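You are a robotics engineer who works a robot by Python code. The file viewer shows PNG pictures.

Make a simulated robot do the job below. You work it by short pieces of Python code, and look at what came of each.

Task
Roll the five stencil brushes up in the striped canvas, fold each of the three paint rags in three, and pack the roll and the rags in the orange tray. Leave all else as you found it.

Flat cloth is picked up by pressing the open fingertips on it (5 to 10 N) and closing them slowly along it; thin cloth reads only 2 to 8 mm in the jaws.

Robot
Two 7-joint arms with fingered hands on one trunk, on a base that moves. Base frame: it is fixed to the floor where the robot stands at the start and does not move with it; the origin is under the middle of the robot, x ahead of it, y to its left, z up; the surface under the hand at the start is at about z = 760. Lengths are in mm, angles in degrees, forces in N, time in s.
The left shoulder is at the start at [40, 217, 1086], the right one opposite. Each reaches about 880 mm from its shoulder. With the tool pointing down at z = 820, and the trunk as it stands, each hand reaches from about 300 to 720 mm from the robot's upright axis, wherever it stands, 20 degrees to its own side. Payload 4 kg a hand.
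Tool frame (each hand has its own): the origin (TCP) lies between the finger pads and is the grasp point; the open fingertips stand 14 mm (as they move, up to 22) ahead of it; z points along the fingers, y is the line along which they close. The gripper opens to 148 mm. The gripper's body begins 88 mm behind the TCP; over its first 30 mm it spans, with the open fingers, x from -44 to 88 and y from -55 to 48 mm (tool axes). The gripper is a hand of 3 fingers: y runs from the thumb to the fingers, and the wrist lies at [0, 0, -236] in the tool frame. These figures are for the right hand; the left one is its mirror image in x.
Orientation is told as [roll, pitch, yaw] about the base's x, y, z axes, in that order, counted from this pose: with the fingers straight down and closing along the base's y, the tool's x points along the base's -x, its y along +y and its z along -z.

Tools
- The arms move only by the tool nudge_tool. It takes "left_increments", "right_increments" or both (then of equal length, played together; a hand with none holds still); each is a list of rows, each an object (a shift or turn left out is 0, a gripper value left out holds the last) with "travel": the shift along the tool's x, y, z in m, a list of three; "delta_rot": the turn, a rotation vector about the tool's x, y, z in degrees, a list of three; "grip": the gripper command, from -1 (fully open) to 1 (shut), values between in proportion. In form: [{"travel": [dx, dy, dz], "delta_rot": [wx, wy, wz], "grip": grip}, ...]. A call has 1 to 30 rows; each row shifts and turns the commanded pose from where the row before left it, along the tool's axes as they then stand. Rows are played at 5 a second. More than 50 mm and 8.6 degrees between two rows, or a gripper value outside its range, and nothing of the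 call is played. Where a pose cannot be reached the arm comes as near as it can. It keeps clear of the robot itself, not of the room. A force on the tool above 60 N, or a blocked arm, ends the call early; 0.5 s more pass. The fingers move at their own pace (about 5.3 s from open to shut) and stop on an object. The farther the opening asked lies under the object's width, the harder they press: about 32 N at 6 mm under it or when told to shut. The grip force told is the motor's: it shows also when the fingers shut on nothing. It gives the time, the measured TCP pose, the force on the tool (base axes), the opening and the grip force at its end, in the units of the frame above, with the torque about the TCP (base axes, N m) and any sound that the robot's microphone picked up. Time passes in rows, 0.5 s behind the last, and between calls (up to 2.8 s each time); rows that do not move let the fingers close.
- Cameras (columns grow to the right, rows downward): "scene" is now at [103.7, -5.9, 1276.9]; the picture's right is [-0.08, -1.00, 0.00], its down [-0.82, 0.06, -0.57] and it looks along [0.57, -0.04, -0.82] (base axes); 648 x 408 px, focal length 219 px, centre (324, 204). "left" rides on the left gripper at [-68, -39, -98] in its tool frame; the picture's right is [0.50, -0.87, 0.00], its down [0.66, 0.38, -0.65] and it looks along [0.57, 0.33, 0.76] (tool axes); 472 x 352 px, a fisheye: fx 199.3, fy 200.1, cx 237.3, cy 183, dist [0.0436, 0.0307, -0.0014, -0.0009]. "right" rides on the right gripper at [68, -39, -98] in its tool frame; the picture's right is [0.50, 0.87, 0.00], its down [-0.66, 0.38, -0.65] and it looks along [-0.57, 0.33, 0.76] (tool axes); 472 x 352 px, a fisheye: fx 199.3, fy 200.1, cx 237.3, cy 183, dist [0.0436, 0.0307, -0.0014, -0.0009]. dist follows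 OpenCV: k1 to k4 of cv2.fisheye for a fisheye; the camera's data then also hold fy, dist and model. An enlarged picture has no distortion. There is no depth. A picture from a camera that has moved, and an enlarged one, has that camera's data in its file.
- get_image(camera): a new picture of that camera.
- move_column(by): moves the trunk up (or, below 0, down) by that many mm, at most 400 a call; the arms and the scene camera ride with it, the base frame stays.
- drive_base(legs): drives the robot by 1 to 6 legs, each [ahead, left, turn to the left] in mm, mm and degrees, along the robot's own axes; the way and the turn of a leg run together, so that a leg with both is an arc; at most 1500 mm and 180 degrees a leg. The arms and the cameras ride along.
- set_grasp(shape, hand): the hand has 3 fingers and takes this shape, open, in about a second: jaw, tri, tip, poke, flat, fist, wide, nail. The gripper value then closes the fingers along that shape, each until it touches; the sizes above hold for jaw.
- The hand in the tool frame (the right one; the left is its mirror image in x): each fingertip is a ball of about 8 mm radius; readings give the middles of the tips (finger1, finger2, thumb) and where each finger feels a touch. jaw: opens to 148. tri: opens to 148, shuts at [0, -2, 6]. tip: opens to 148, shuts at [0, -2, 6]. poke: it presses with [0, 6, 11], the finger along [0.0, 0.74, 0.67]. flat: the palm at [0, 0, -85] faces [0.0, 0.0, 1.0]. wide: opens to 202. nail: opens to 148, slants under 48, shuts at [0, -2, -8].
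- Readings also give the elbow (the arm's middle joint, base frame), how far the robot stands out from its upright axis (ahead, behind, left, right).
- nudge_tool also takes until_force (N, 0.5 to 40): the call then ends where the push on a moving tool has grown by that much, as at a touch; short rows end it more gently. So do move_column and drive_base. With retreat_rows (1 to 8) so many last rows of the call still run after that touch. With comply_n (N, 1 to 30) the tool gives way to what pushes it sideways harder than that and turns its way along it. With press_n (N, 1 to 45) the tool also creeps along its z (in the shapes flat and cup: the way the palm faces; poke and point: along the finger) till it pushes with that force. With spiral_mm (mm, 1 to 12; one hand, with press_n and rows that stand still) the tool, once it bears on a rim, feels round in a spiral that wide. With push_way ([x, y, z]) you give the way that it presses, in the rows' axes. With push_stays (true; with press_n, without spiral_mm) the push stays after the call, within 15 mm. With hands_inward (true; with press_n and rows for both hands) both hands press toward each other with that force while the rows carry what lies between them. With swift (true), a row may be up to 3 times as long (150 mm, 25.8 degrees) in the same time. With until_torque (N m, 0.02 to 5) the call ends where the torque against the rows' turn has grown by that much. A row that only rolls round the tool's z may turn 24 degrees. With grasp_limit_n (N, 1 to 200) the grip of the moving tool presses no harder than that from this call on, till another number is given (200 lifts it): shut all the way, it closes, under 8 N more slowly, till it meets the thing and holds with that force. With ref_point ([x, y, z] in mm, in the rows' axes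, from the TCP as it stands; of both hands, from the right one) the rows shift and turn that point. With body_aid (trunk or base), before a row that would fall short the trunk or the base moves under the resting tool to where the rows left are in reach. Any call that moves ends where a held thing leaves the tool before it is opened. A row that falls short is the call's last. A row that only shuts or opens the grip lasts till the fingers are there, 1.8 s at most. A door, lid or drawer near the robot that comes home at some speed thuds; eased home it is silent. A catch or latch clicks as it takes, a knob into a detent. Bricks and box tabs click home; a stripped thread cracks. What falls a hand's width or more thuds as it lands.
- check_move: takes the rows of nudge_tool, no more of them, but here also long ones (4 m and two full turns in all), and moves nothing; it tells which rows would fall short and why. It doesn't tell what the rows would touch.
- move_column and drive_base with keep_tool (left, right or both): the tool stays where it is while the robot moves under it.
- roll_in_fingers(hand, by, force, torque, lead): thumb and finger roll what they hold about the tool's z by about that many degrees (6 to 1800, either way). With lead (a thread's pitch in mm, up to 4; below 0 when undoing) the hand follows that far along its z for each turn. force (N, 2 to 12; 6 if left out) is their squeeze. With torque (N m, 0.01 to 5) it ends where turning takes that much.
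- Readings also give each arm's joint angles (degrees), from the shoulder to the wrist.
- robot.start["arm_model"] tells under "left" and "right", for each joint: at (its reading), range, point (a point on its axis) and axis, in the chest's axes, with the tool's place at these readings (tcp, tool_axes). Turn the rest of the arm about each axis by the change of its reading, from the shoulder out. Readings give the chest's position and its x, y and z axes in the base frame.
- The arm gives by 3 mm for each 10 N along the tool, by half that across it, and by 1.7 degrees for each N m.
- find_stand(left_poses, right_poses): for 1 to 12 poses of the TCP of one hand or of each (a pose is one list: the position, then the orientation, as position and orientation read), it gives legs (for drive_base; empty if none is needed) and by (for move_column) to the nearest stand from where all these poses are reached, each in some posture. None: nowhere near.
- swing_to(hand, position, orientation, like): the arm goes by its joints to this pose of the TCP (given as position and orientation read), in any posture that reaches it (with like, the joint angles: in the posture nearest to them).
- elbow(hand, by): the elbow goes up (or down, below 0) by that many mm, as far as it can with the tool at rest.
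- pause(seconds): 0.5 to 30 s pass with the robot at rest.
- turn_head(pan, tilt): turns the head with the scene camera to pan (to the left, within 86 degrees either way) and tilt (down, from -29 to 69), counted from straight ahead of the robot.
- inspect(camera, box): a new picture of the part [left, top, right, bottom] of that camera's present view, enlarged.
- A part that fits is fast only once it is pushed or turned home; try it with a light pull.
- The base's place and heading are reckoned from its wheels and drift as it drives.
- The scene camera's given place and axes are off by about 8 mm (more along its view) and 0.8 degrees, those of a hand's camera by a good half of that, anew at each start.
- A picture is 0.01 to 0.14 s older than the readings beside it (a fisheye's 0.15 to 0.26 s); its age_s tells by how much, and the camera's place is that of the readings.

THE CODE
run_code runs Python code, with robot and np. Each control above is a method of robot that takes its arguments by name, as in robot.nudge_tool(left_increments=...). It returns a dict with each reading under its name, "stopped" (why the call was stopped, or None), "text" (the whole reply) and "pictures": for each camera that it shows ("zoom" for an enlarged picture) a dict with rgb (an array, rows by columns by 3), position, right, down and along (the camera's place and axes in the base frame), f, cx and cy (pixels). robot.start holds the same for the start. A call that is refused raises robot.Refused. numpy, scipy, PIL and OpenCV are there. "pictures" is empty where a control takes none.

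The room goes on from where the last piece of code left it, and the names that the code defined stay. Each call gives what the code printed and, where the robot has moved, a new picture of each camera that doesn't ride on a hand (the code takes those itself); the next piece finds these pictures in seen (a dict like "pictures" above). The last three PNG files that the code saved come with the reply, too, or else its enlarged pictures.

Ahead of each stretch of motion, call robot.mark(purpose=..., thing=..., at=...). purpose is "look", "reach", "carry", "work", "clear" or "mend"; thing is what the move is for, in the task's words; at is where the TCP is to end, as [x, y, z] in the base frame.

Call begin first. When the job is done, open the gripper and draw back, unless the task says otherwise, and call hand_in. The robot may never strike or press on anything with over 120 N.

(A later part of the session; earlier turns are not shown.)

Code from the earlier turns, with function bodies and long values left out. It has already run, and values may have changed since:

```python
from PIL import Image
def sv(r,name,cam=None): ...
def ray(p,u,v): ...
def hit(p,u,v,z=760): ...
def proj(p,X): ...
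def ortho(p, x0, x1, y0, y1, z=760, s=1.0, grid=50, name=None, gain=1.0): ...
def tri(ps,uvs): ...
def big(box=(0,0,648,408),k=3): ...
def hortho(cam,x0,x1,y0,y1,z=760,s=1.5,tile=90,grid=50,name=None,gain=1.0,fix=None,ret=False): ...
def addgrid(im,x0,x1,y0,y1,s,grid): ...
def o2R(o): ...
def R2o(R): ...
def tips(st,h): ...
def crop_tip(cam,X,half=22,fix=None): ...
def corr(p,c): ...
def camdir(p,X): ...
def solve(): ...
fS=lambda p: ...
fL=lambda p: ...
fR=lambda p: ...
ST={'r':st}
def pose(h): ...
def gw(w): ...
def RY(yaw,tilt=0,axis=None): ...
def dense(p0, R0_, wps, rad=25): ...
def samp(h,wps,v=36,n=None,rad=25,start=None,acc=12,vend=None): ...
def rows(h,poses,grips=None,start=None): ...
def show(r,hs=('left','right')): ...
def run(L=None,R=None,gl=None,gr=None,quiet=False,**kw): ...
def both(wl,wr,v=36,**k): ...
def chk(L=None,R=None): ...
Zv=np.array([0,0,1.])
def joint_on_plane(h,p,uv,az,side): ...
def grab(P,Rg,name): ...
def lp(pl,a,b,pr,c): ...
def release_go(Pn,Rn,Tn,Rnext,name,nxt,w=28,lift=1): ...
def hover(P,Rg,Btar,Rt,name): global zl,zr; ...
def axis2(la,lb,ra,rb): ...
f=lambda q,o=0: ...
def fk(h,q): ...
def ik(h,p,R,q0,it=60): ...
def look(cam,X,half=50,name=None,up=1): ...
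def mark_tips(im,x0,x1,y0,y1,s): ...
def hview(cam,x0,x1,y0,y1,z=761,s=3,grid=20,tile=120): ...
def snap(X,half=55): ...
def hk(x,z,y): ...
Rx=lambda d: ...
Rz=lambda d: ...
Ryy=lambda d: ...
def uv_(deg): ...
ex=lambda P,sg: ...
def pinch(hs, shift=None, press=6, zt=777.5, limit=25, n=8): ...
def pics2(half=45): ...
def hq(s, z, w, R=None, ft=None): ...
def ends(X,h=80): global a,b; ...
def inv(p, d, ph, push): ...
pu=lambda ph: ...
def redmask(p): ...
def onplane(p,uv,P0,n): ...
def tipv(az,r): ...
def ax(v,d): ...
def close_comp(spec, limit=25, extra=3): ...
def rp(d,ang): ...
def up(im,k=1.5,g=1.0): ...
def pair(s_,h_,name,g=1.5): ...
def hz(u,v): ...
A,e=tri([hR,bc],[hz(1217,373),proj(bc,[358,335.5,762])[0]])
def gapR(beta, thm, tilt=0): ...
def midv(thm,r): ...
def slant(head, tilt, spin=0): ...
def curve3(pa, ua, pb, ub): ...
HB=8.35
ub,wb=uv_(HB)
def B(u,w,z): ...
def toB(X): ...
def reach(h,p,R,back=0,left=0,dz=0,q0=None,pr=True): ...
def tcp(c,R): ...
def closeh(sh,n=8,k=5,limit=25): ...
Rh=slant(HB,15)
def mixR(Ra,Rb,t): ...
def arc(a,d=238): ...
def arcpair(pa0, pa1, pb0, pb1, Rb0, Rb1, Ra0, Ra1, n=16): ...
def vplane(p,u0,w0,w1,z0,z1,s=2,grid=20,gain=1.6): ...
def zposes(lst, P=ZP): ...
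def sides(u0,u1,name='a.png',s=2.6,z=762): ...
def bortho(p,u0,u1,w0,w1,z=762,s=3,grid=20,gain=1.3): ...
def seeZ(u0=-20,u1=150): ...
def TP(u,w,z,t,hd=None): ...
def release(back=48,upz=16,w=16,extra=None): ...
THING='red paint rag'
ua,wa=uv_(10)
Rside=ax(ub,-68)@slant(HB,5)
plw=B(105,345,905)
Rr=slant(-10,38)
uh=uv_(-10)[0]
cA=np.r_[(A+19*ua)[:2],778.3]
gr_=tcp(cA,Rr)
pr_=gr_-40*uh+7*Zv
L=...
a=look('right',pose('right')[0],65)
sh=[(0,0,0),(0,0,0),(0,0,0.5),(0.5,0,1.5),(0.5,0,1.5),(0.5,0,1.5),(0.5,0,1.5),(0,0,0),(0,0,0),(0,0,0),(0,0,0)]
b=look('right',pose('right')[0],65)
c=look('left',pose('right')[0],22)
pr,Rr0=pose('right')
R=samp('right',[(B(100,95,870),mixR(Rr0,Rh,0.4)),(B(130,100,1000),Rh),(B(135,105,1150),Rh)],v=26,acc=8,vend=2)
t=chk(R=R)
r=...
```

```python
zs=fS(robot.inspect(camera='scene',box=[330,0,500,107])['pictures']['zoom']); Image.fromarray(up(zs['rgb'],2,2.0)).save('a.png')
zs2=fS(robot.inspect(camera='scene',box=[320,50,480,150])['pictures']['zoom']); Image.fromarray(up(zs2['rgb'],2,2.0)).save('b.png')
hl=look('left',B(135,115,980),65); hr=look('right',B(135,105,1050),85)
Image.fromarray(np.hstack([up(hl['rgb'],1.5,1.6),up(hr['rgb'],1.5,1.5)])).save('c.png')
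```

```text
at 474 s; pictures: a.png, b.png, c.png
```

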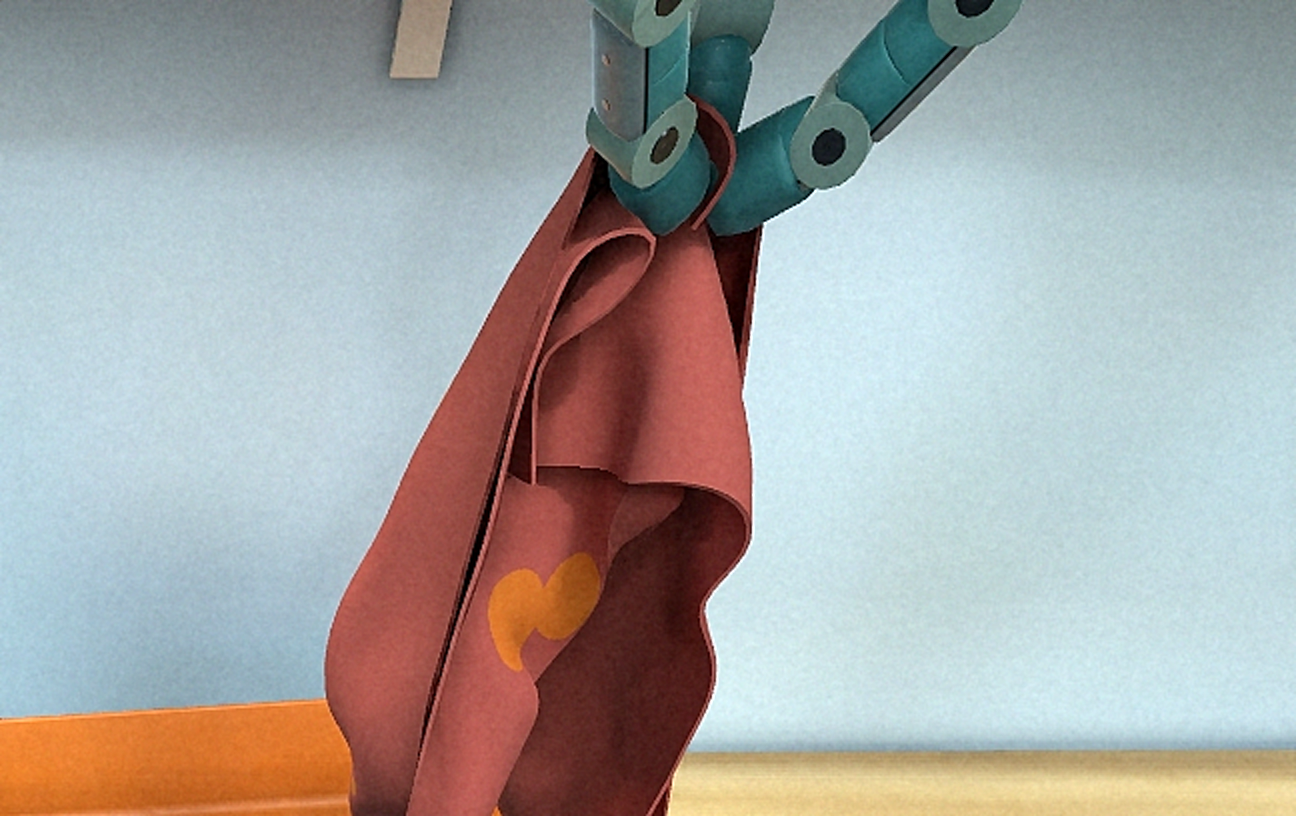

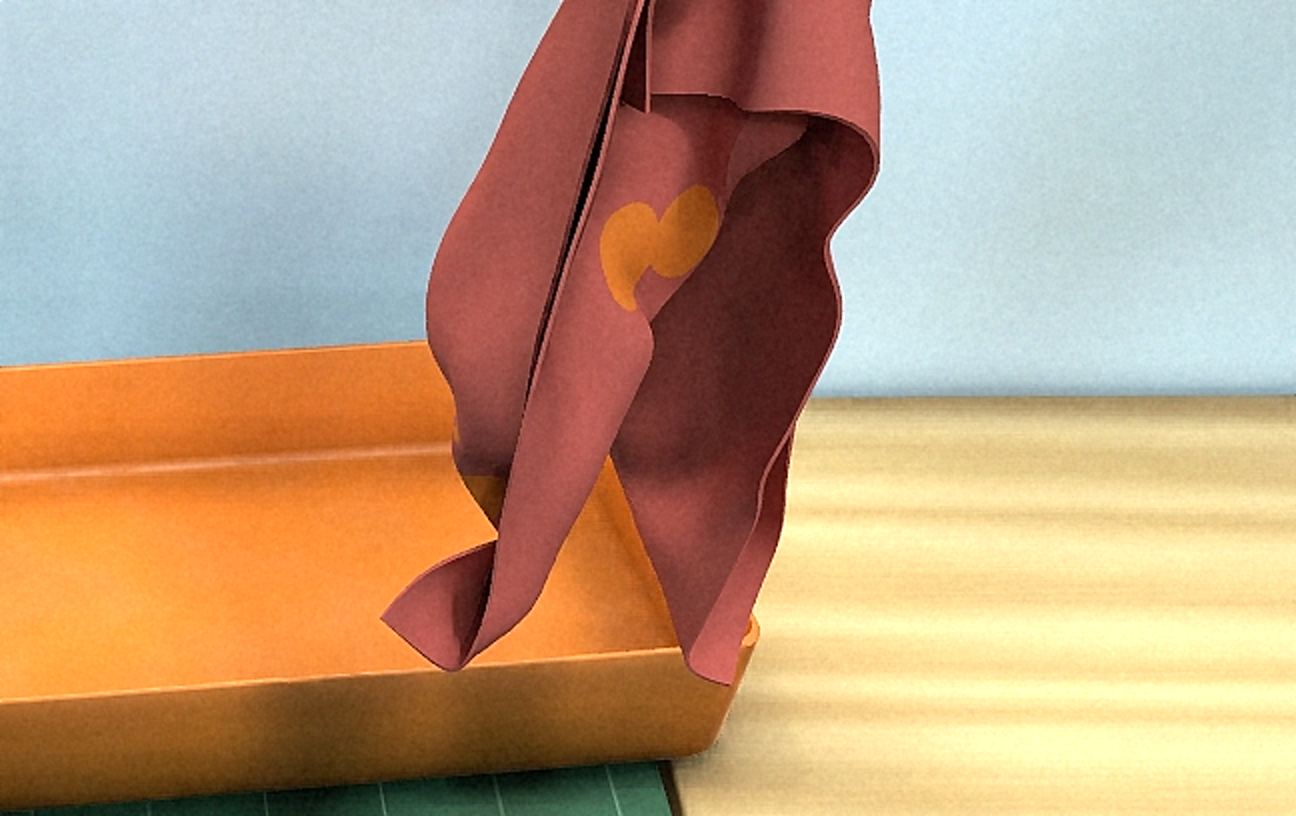

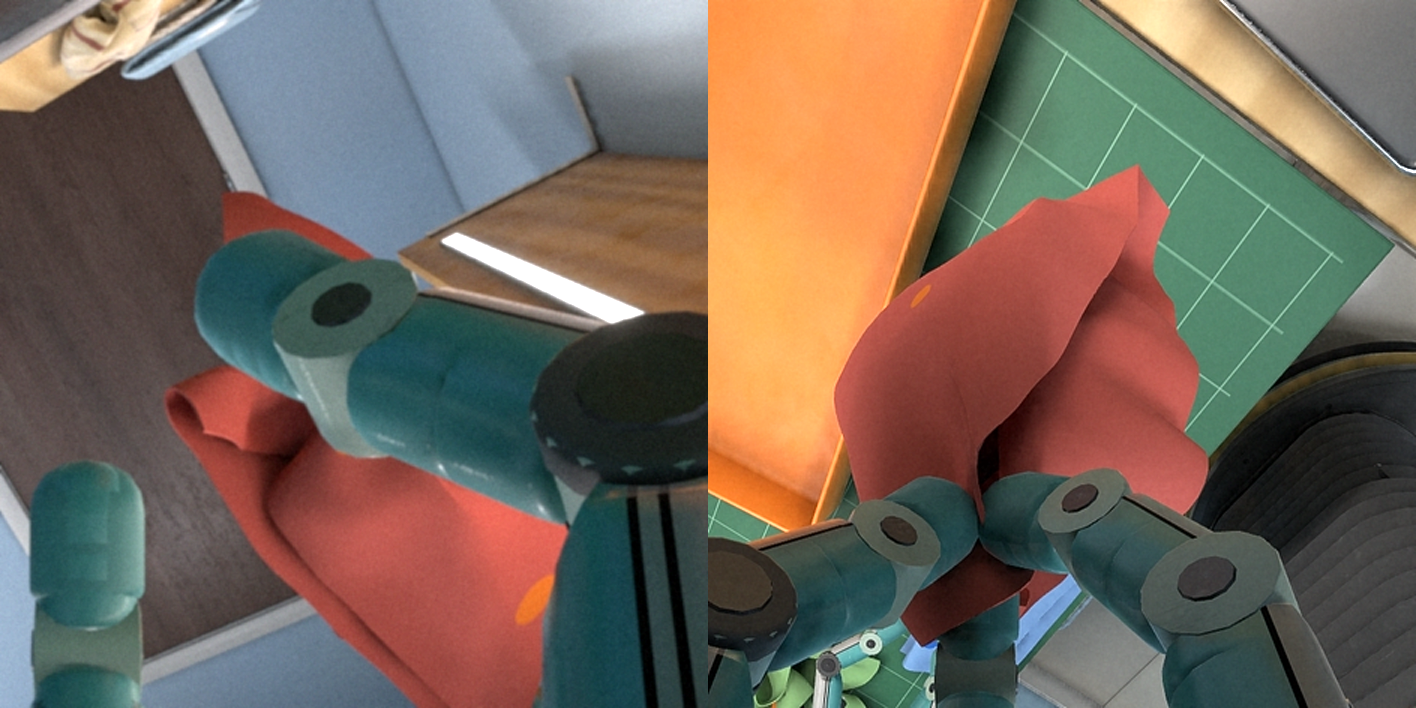

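```python
o=np.array(zs2['position']); d=ray(zs2,381/2,618/2)
for t_ in (560,580,600,620,640): print(t_,toB(o+t_*d).round(),(proj(hl,o+t_*d)[0]*1.5).round())
Xc=o+600*d
zs=look('scene',Xc+[5,-20,10],13); Image.fromarray(up(zs['rgb'],1.8,2.0)).save('a.png')
hl=look('left',Xc+[5,-10,10],22); Image.fromarray(up(hl['rgb'],1.8,1.8)).save('b.png')
```

```text
560 [108. 170. 951.] [224. 373.]
580 [124. 166. 939.] [252. 315.]
600 [140. 163. 928.] [281. 256.]
620 [156. 159. 916.] [310. 196.]
640 [171. 155. 904.] [341. 134.]
at 474 s; pictures: a.png, b.png
```

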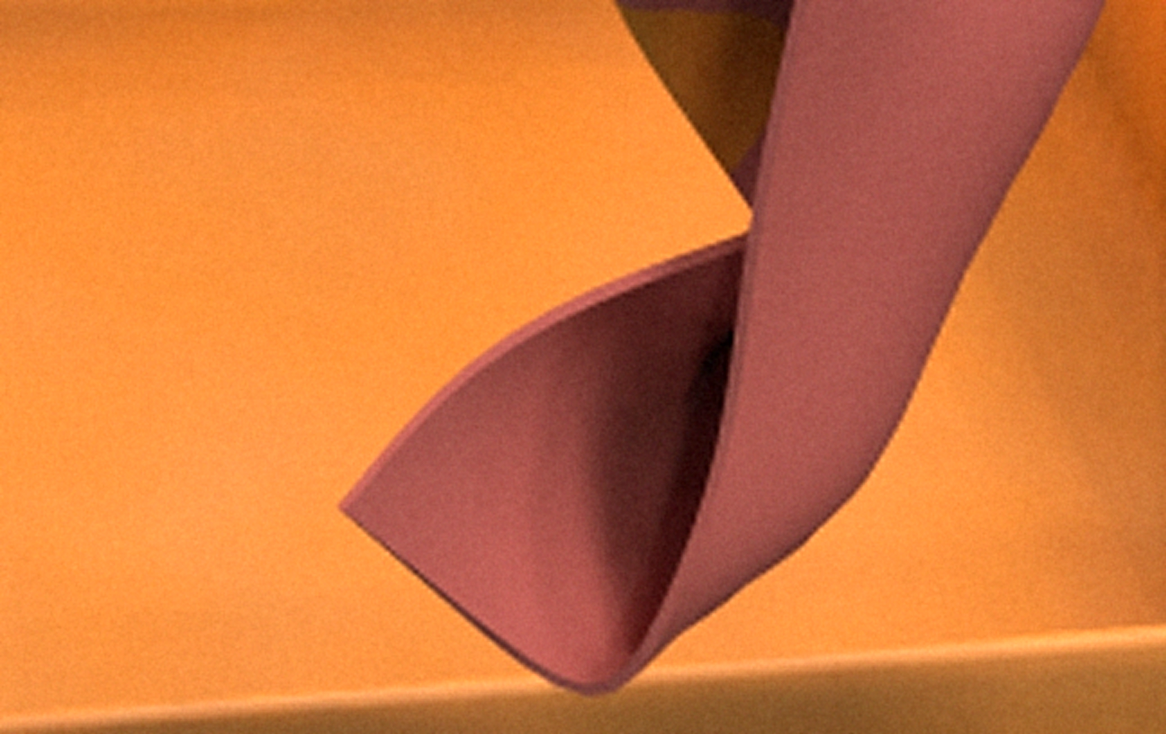

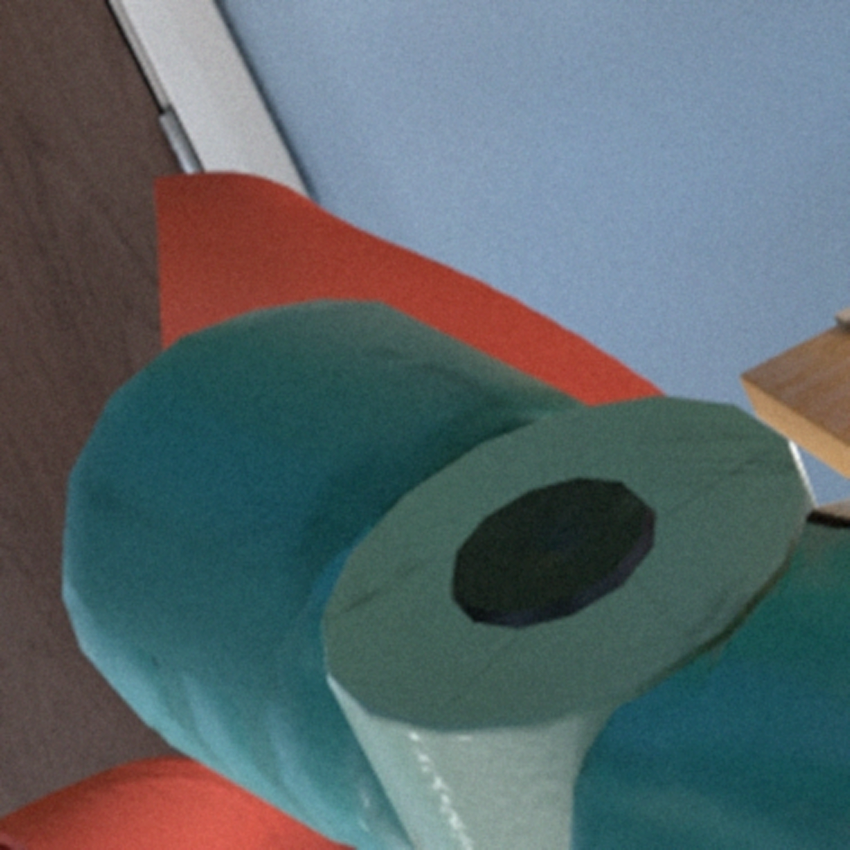

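```python
Xc=o+540*d
hl=look('left',Xc+[8,-8,3],18); Image.fromarray(up(hl['rgb'],2,1.9)).save('b.png')
for t_ in (520,530,540,550): print(t_,toB(o+t_*d).round(),(proj(hl,o+t_*d)[0]*2).round())
for uv in [(342,507),(450,390),(560,310),(745,235),(590,690),(700,520),(745,300)]:
    dd=ray(zs,uv[0]/1.8,uv[1]/1.8); print(uv,[(proj(hl,np.array(zs['position'])+t_*dd)[0]*2).round().tolist() for t_ in (520,540,560)])
```

```text
520 [ 77. 178. 974.] [284. 730.]
530 [ 85. 176. 969.] [335. 627.]
540 [ 92. 174. 963.] [385. 523.]
550 [100. 172. 957.] [437. 418.]
(342, 507) [[284.0, 731.0], [385.0, 523.0], [488.0, 312.0]]
(450, 390) [[364.0, 754.0], [466.0, 554.0], [570.0, 349.0]]
(560, 310) [[412.0, 765.0], [513.0, 570.0], [617.0, 372.0]]
(745, 235) [[444.0, 765.0], [543.0, 579.0], [643.0, 390.0]]
(590, 690) [[135.0, 631.0], [223.0, 433.0], [312.0, 231.0]]
(700, 520) [[252.0, 675.0], [343.0, 483.0], [436.0, 288.0]]
(745, 300) [[400.0, 743.0], [497.0, 555.0], [595.0, 366.0]]
at 474 s; pictures: b.png
```

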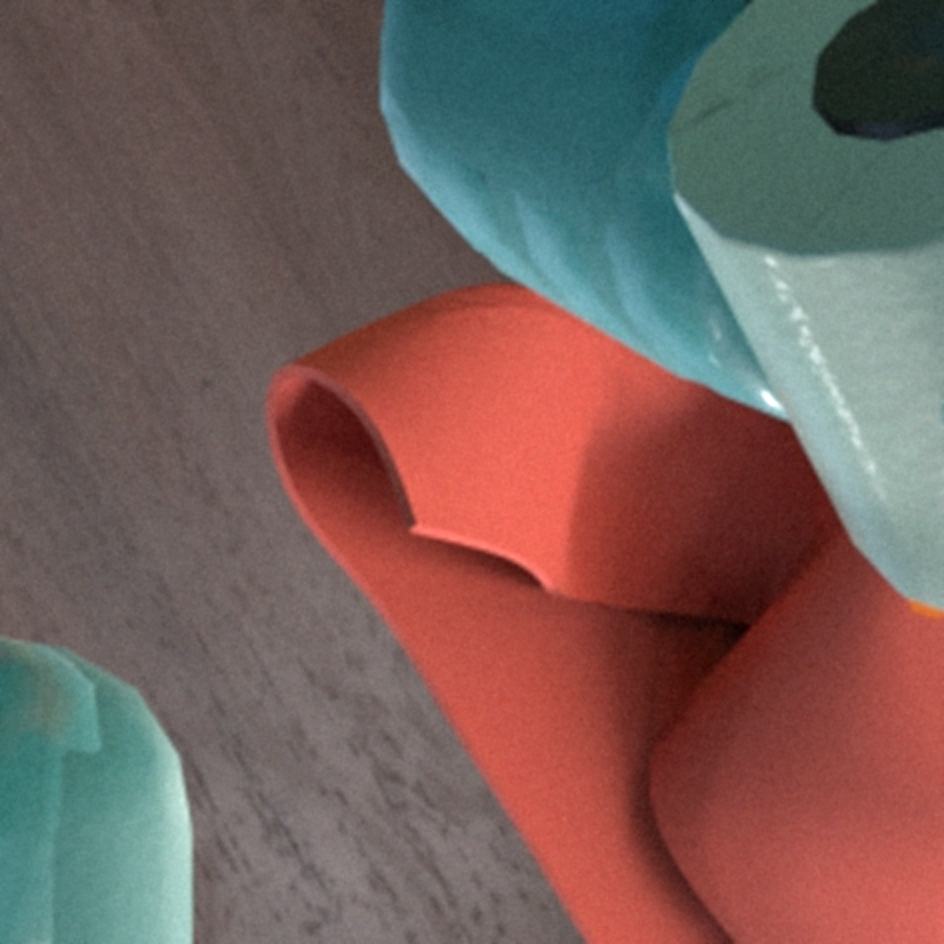

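```python
import io,contextlib
def c3(pa,ua,ka,pb,ub_,kb):
    with contextlib.redirect_stdout(io.StringIO()):
        E=curve3(pa,[tuple(np.array(x)/ka) for x in ua],pb,np.array(ub_)/kb)
    print(np.array([toB(x) for x in E]).round().tolist()); return E
Cc,e=tri([zs,hl],[(342/1.8,507/1.8),(411/2,529/2)]); print('C',toB(Cc).round(1),e)
Ea=c3(zs,[(400,440),(450,390),(500,345),(560,310),(650,270),(745,235)],1.8,hl,[(411,529),(470,540),(520,563),(550,592),(640,612),(750,628)],2)
Ed=c3(zs,[(420,575),(500,645),(560,683)],1.8,hl,[(411,529),(395,470),(365,415),(330,380),(295,367),(275,385)],2)
Ed2=c3(zs,[(640,660),(680,580),(712,480),(735,350),(750,230),(770,100)],1.8,hl,[(295,367),(270,400),(280,470),(320,540),(380,610),(470,750),(580,940)],2)
print('left tips',np.array([toB(x) for x in tips(ST['r'],'left')]).round(), 'cam',toB(hl['position']).round(),'scene',toB(zs['position']).round())
```

```text
C [ 93.5 174.1 963.2] [array([-0.9, -8. ]), array([-5.8, -2.7])]
[[95.0, 170.0, 967.0], [97.0, 166.0, 970.0], [99.0, 162.0, 973.0], [99.0, 158.0, 976.0], [99.0, 152.0, 980.0], [99.0, 145.0, 983.0]]
[[94.0, 166.0, 955.0], [90.0, 159.0, 951.0], [86.0, 155.0, 951.0]]
[[85.0, 149.0, 954.0], [83.0, 148.0, 963.0], [83.0, 147.0, 972.0], [85.0, 148.0, 982.0], [86.0, 149.0, 992.0], [86.0, 149.0, 1003.0]]
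left tips [[ 92. 345. 881.]
 [ 92. 329. 923.]
 [129. 340. 903.]] cam [133. 464. 879.] scene [-333.  275. 1279.]
at 474 s; pictures: none, as the robot has not moved
```

```python
Rs=ax(ub,-82)@slant(HB,3)
gC=B(97,161,962)
gl_=tcp(gC,Rs); pl_=gl_+38*wb+3*Zv
L=samp('left',[(pl_,Rs)],v=26,acc=8)
t=chk(L=L)
if 'every row' in t:
    robot.mark(purpose='reach',thing=THING,at=[float(x) for x in gl_])
    r=run(L=L,gl=gw(25))
    zs=look('scene',gC+10*wb,18); Image.fromarray(up(zs['rgb'],1.6,2.0)).save('a.png')
    hl=look('left',gC+5*wb,50); Image.fromarray(up(hl['rgb'],1.8,1.7)).save('b.png')
    print((proj(zs,Cc)[0]*1.6).round(),(proj(hl,Cc)[0]*1.8).round())
```

```text
every row is in reach
left fingertips at the last pose, as now bent (base frame): [[350.0, 451.0, 943.0], [351.0, 445.0, 987.0], [388.0, 455.0, 965.0]]
left [362.3, 456.2, 965.4] [-2.9, 82.1, 98.4] F [-0.9, -1.1, -4.2] w 24.6 gf 0.0 tips [[-18.1, 9.2, 6.4], [18.3, 10.6, 6.5], [0.2, -19.8, 6.8]]
 t 477.4 stopped None {"left joints allow a turn about the tool's z of": [190.0, -240.0]}
[503. 353.] [401. 506.]
at 477 s; pictures: scene, a.png, b.png
```

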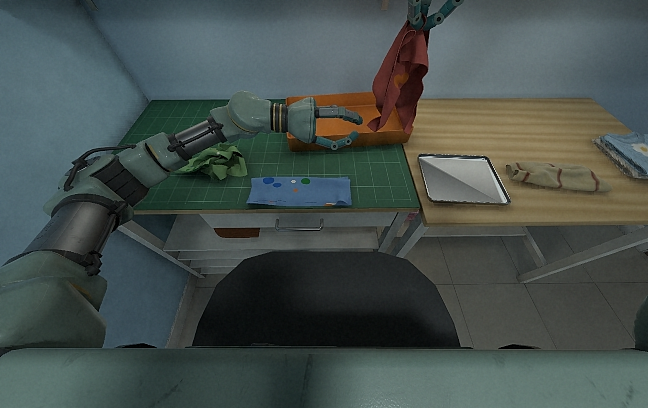

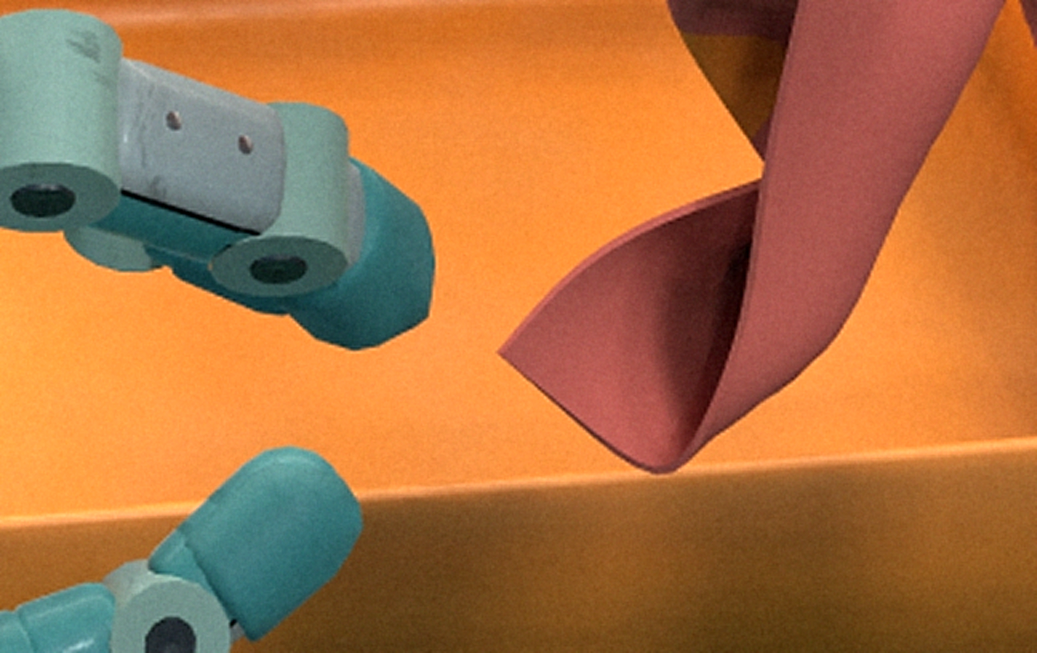

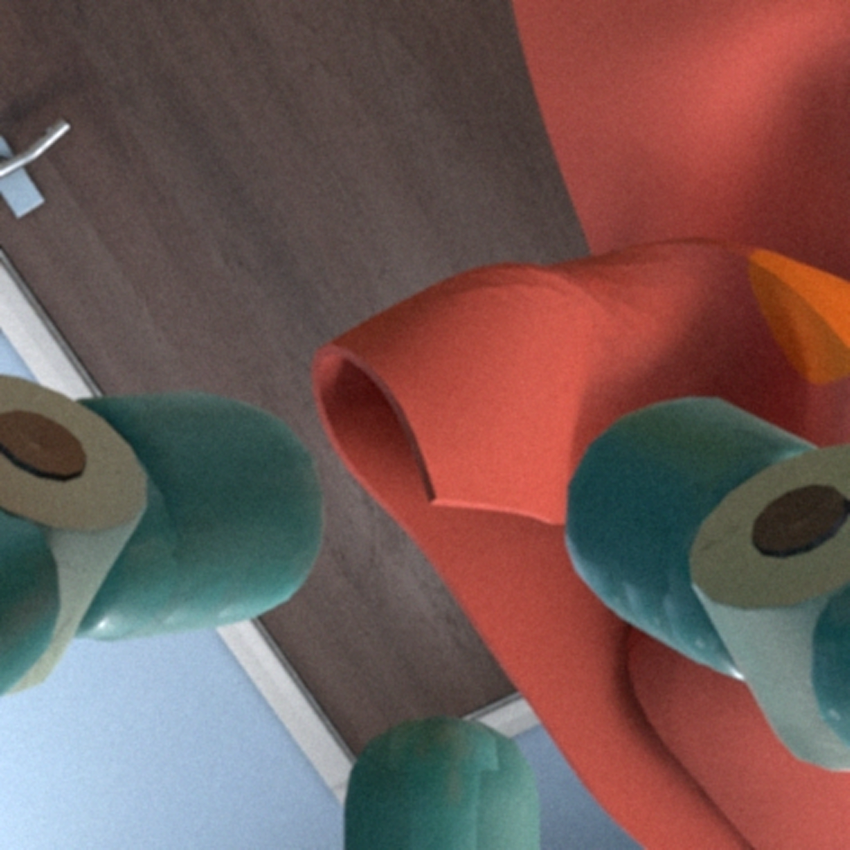

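```python
Cc,e=tri([zs,hl],[(499/1.6,352/1.6),(432/1.8,503/1.8)]); print('C',toB(Cc).round(1),e)
Ea=c3(zs,[(540,300),(580,262),(630,232)],1.6,hl,[(432,503),(500,510),(560,522),(600,540)],1.8)
Ed=c3(zs,[(550,398),(600,440),(645,470)],1.6,hl,[(432,503),(418,445),(392,395),(360,362),(335,347),(318,360)],1.8)
Ed2=c3(zs,[(700,435),(730,365),(750,280),(765,180)],1.6,hl,[(330,347),(314,375),(325,440),(360,490),(410,535),(500,655),(580,770)],1.8)
```

```text
C [ 95.7 174.6 963.2] [array([-0.7, -6.4]), array([-6.5, -3. ])]
[[98.0, 170.0, 968.0], [100.0, 165.0, 972.0], [100.0, 160.0, 976.0]]
[[96.0, 166.0, 954.0], [93.0, 160.0, 950.0], [89.0, 155.0, 951.0]]
[[86.0, 149.0, 956.0], [84.0, 148.0, 968.0], [86.0, 147.0, 979.0], [87.0, 148.0, 992.0]]
at 477 s; pictures: none, as the robot has not moved
```

```python
gl_=tcp(B(98.5,161.5,961.5),Rs)
L=samp('left',[(gl_,Rs)],v=10,acc=4)
r=run(L=L,quiet=True)
a=look('left',pose('left')[0],50)
r=closeh({'left':(0,0,0)},n=7)
b=look('left',pose('left')[0],50)
Image.fromarray(np.hstack([up(a['rgb'],1.3,1.6),up(b['rgb'],1.3,1.6)])).save('a.png')
zs=look('scene',gC,16); Image.fromarray(up(zs['rgb'],1.5,2.0)).save('b.png')
```

```text
left [369.6, 418.7, 962.2] [-2.7, 82.1, 98.6] F [-1.3, -0.4, -3.9] w 0.0 gf 24.7 tips [[-3.7, 4.6, 8.3], [7.3, 3.6, 7.5], [-0.1, -4.4, 7.7]]
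 t 482.0 stopped None {'left_mean force': [-1.16, -0.58, -4.12], 'right_mean force': [-0.24, -1.49, 0.03], "left joints allow a turn about the tool's z of": [200.0, -250.0]}
at 485 s; pictures: scene, a.png, b.png
```

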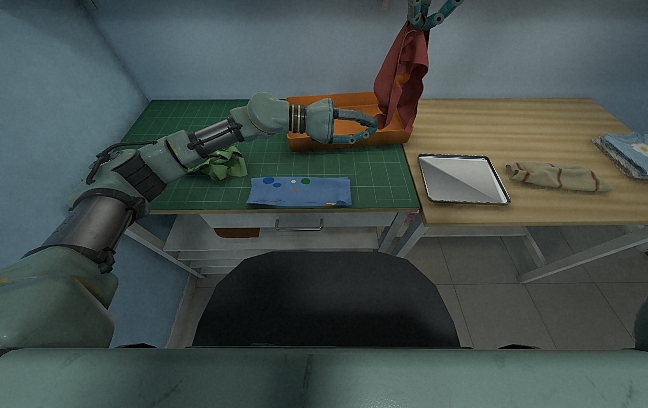

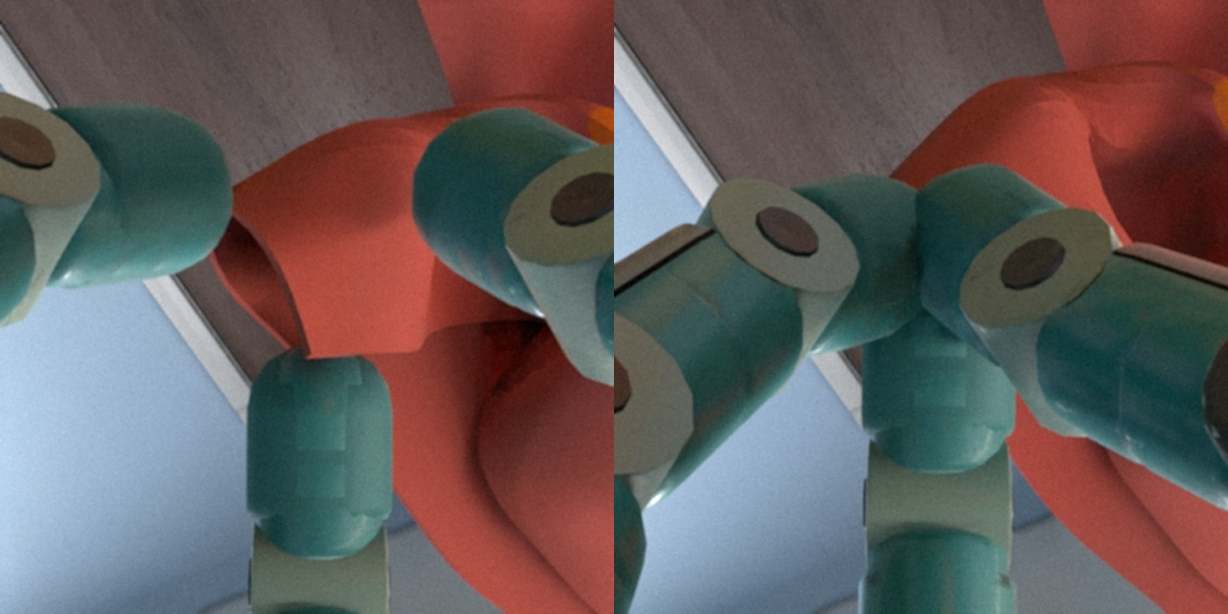

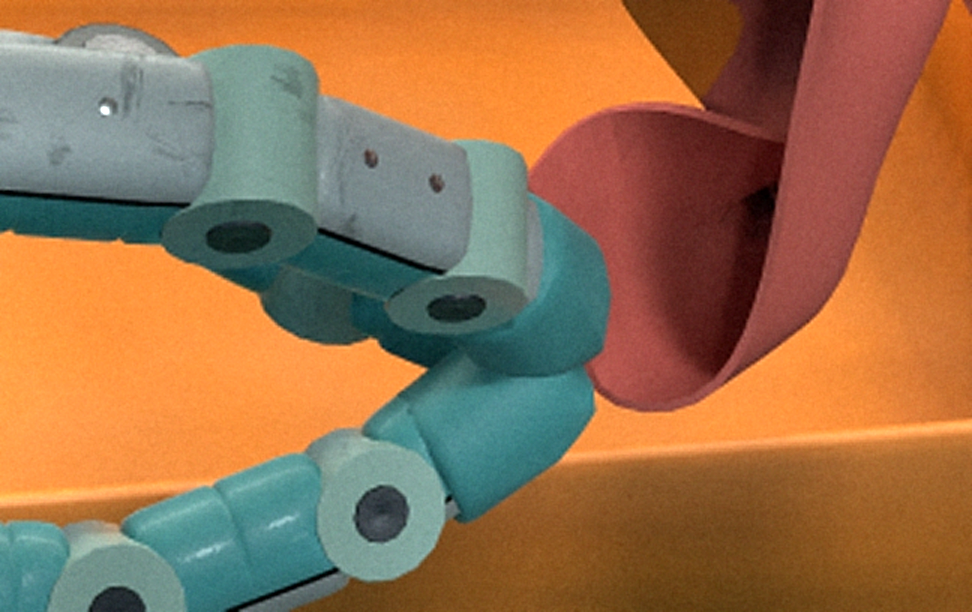

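```python
pl,Rl0=pose('left')
L=samp('left',[(pl+26*wb,Rl0)],v=8,acc=4)
r=run(L=L)
hl=look('left',pose('left')[0]-15*wb,50); Image.fromarray(up(hl['rgb'],1.5,1.6)).save('a.png')
zs=look('scene',gC+10*wb,18); Image.fromarray(up(zs['rgb'],1.5,2.0)).save('b.png')
```

```text
left [365.5, 444.1, 962.7] [-2.8, 82.1, 98.5] F [-0.5, -1.4, -4.2] w 0.0 gf 24.8 tips [[-3.7, 4.6, 8.3], [7.3, 3.6, 7.5], [-0.1, -4.4, 7.7]]
 t 488.6 stopped None {"left joints allow a turn about the tool's z of": [190.0, -250.0]}
at 489 s; pictures: scene, a.png, b.png
```

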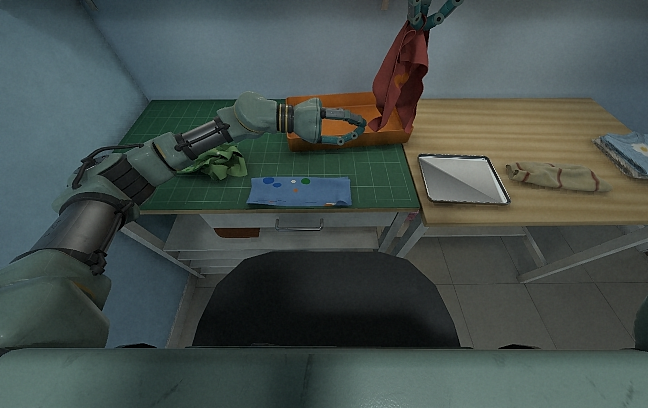

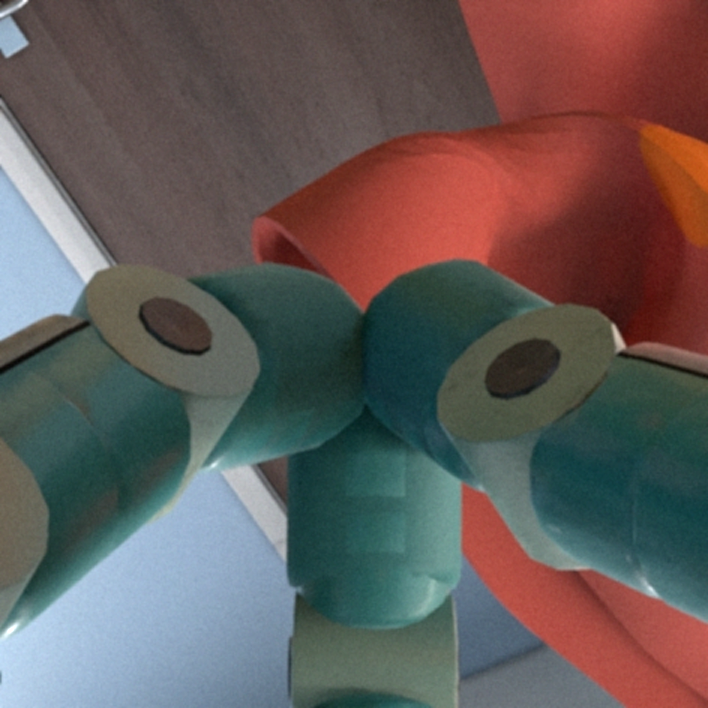

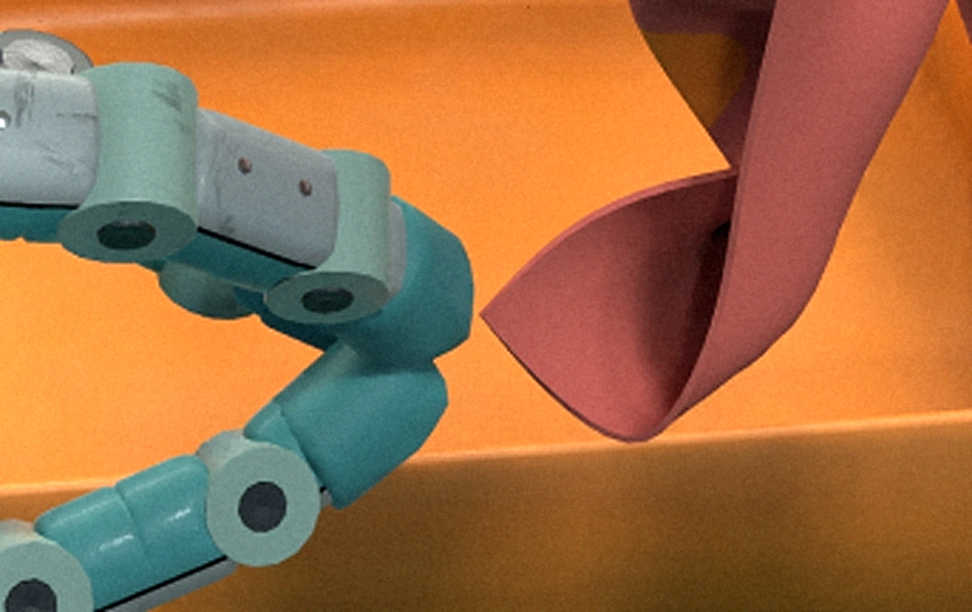

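```python
pl,Rl0=pose('left')
for sgn in (1,-1):
    Rt=ax(Rs[:,2],60*sgn)@Rs
    tp=np.array([Rt@tipv(a_,20) for a_ in (30,150,-90)]); print(sgn,np.c_[tp@ub,tp@wb,tp[:,2]].round().tolist())
    if (Rt@tipv(-90,20))[2]>0: Rs3=Rt
gl_=tcp(B(98,160,962.5),Rs3)
L=samp('left',[(gl_+27*wb+1*Zv,Rs3)],n=9)
t=chk(L=L)
if 'every row' in t:
    robot.mark(purpose='mend',thing=THING,at=[float(x) for x in gl_])
    r=run(L=L,gl=gw(22))
    zs=look('scene',gC+10*wb,18); Image.fromarray(up(zs['rgb'],1.6,2.0)).save('a.png')
    hl=look('left',gC+5*wb,50); Image.fromarray(up(hl['rgb'],1.8,1.7)).save('b.png')
    print((proj(zs,Cc)[0]*1.6).round(),(proj(hl,Cc)[0]*1.8).round())
```

```text
1 [[-20.0, -7.0, -1.0], [10.0, -3.0, -18.0], [10.0, -8.0, 16.0]]
-1 [[10.0, -8.0, 16.0], [-20.0, -7.0, -1.0], [10.0, -3.0, -18.0]]
every row is in reach
left fingertips at the last pose, as now bent (base frame): [[369.0, 439.0, 956.0], [360.0, 436.0, 964.0], [371.0, 437.0, 969.0]]
left [365.9, 444.4, 964.0] [-80.6, 29.3, 15.8] F [-0.4, -0.9, -3.9] w 21.6 gf 0.0 tips [[-15.5, 9.8, 6.3], [16.2, 9.7, 5.9], [-0.8, -19.1, 6.0]]
 t 491.6 stopped None {"left joints allow a turn about the tool's z of": [130.0, -300.0]}
[497. 342.] [426. 504.]
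at 492 s; pictures: scene, a.png, b.png
```

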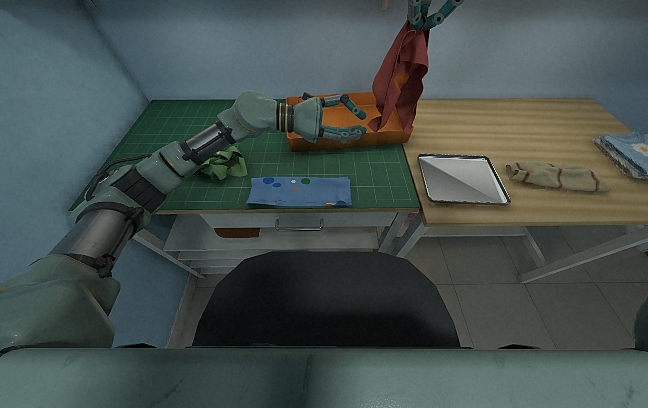

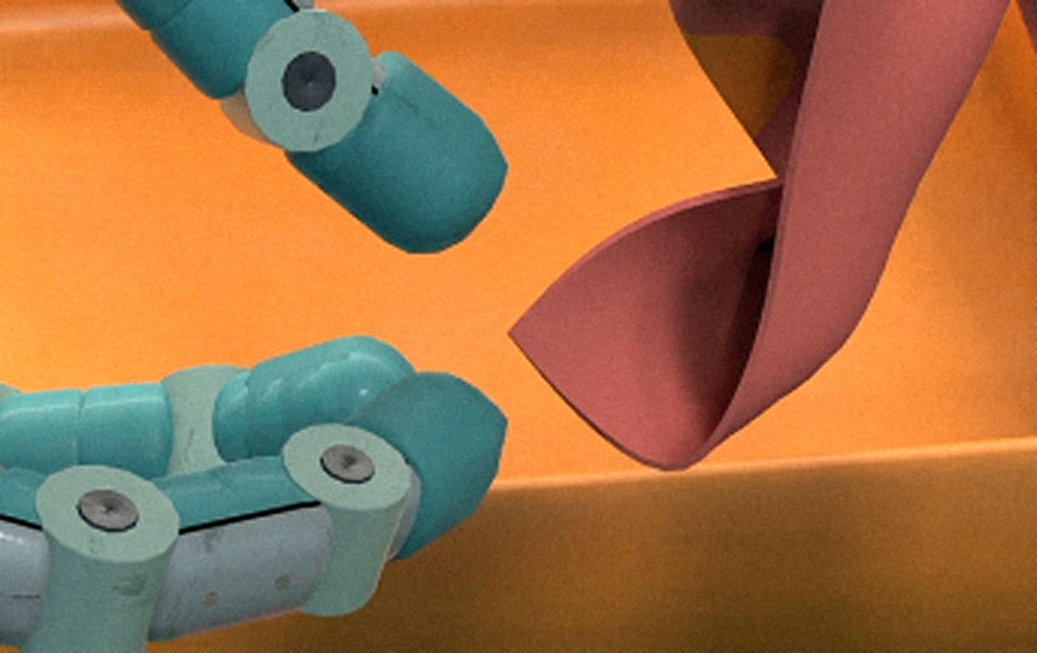

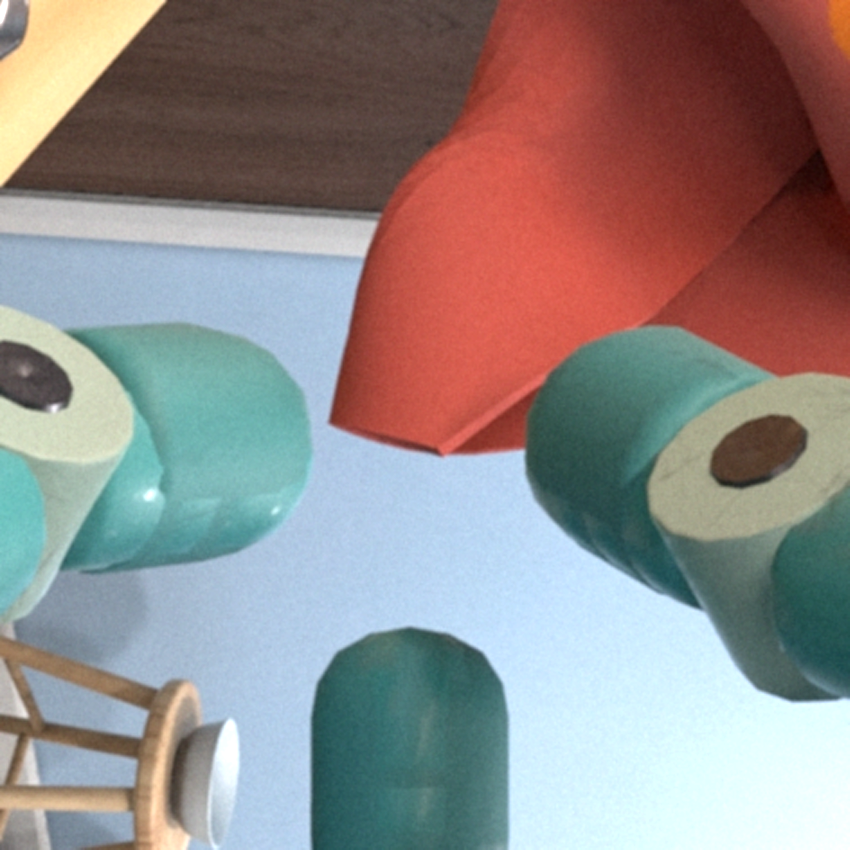

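```python
Cc,e=tri([zs,hl],[(509/1.6,334/1.6),(443/1.8,456/1.8)]); cb=toB(Cc); print('C',cb.round(1),e)
gl_=tcp(B(cb[0]+1.0,cb[1]-15,cb[2]),Rs3)
L=samp('left',[(gl_,Rs3)],v=8,acc=4)
r=run(L=L,quiet=True)
a=look('left',pose('left')[0],50)
r=closeh({'left':-3*wb},n=7,k=4)
b=look('left',pose('left')[0],50)
Image.fromarray(np.hstack([up(a['rgb'],1.3,1.6),up(b['rgb'],1.3,1.6)])).save('a.png')
zs=look('scene',gC,16); Image.fromarray(up(zs['rgb'],1.5,2.0)).save('b.png')
```

```text
C [ 98.6 172.3 963.5] [array([ 2.5, -5.4]), array([-5.9,  3.8])]
left [371.7, 412.1, 964.5] [-80.7, 29.0, 16.2] F [-0.4, -0.6, -4.1] w 0.0 gf 24.9 tips [[-6.1, 2.6, 7.3], [6.8, 4.9, 7.2], [0.2, -5.9, 8.1]]
 t 496.0 stopped None {'left_mean force': [-0.82, -0.48, -4.05], 'right_mean force': [-0.25, -1.5, 0.06], "left joints allow a turn about the tool's z of": [140.0, -310.0]}
at 496 s; pictures: scene, a.png, b.png
```

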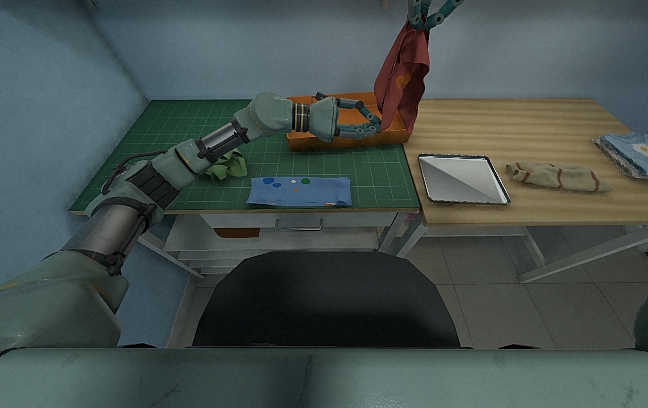

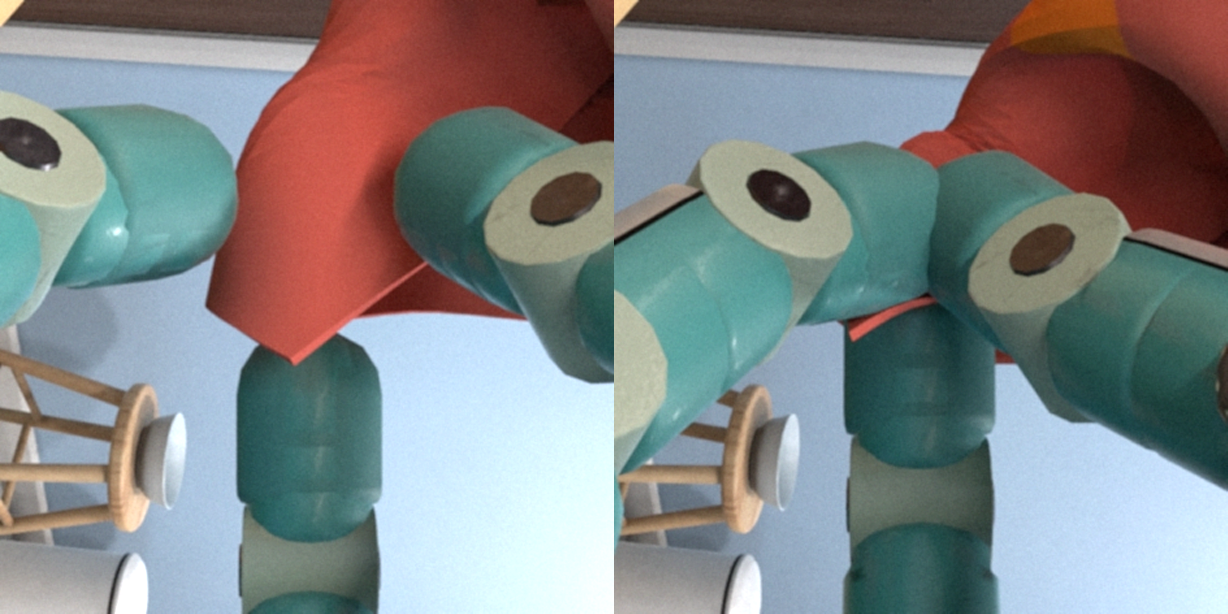

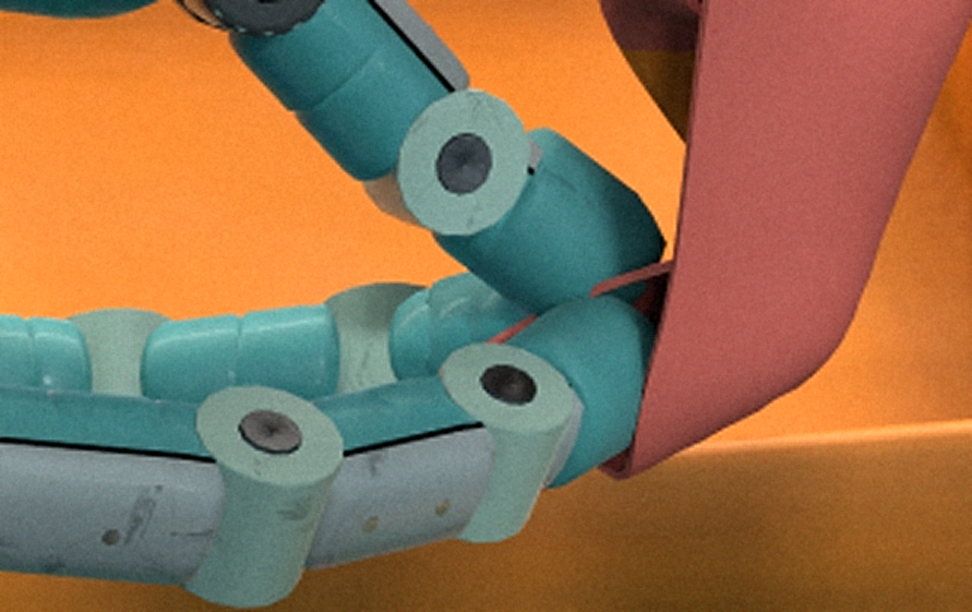

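```python
pl,Rl0=pose('left'); pr,Rr0=pose('right')
RhL=ax(Rh[:,2],20)@Rh
RsideR=ax(ub,68)@slant(HB,5)
wl=[(B(118,255,1030),mixR(Rl0,RhL,0.45)),(B(135,255,1110),mixR(Rl0,RhL,0.85)),(B(140,215,1165),RhL)]
wr=[(B(137,75,1110),mixR(Rr0,RsideR,0.25)),(B(140,70,1040),mixR(Rr0,RsideR,0.65)),(B(140,115,985),RsideR)]
L,R=both(wl,wr,v=24,acc=8,rad=40)
print(len(L),[round(np.linalg.norm(a[0]-b[0])) for a,b in zip(L,R)])
pw=B(140,55,905)
t=chk(L+[L[-1]],R+[(pw,RsideR)])
if 'every row' in t:
    robot.mark(purpose='mend',thing=THING,at=[float(x) for x in pw])
    r=run(L,R)
    zs=look('scene',B(140,170,1010),70); Image.fromarray(up(zs['rgb'],1.6,2.0)).save('a.png')
    hl=look('left',pose('left')[0],70); Image.fromarray(up(hl['rgb'],1.4,1.6)).save('b.png')
```

```text
21 [195, 190, 183, 178, 176, 176, 177, 181, 183, 185, 185, 184, 184, 184, 185, 186, 187, 191, 198, 204, 206]
every row is in reach
left fingertips at the last pose, as now bent (base frame): [[406.0, 479.0, 1158.0], [401.0, 467.0, 1155.0], [413.0, 471.0, 1158.0]]
right fingertips at the last pose, as now bent (base frame): [[421.0, 318.0, 895.0], [420.0, 324.0, 909.0], [433.0, 322.0, 903.0]]
left [405.8, 472.2, 1164.5] [-14.1, -5.0, 78.6] F [-0.9, -0.2, -1.5] w 0.0 gf 24.8 tips [[-6.2, 1.4, 7.0], [6.1, 6.3, 8.3], [0.2, -5.9, 8.1]]
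right [418.7, 372.3, 984.3] [-4.6, -68.2, 97.7] F [-1.2, -3.7, 0.7] w 0.0 gf 25.1 tips [[8.1, 6.1, 7.1], [-7.5, 6.2, 7.1], [0.1, -6.2, 7.2]]
 t 501.3 stopped None {"left joints allow a turn about the tool's z of": [160.0, -180.0], "right joints allow a turn about the tool's z of": [210.0, -170.0]}
at 504 s; pictures: scene, a.png, b.png
```

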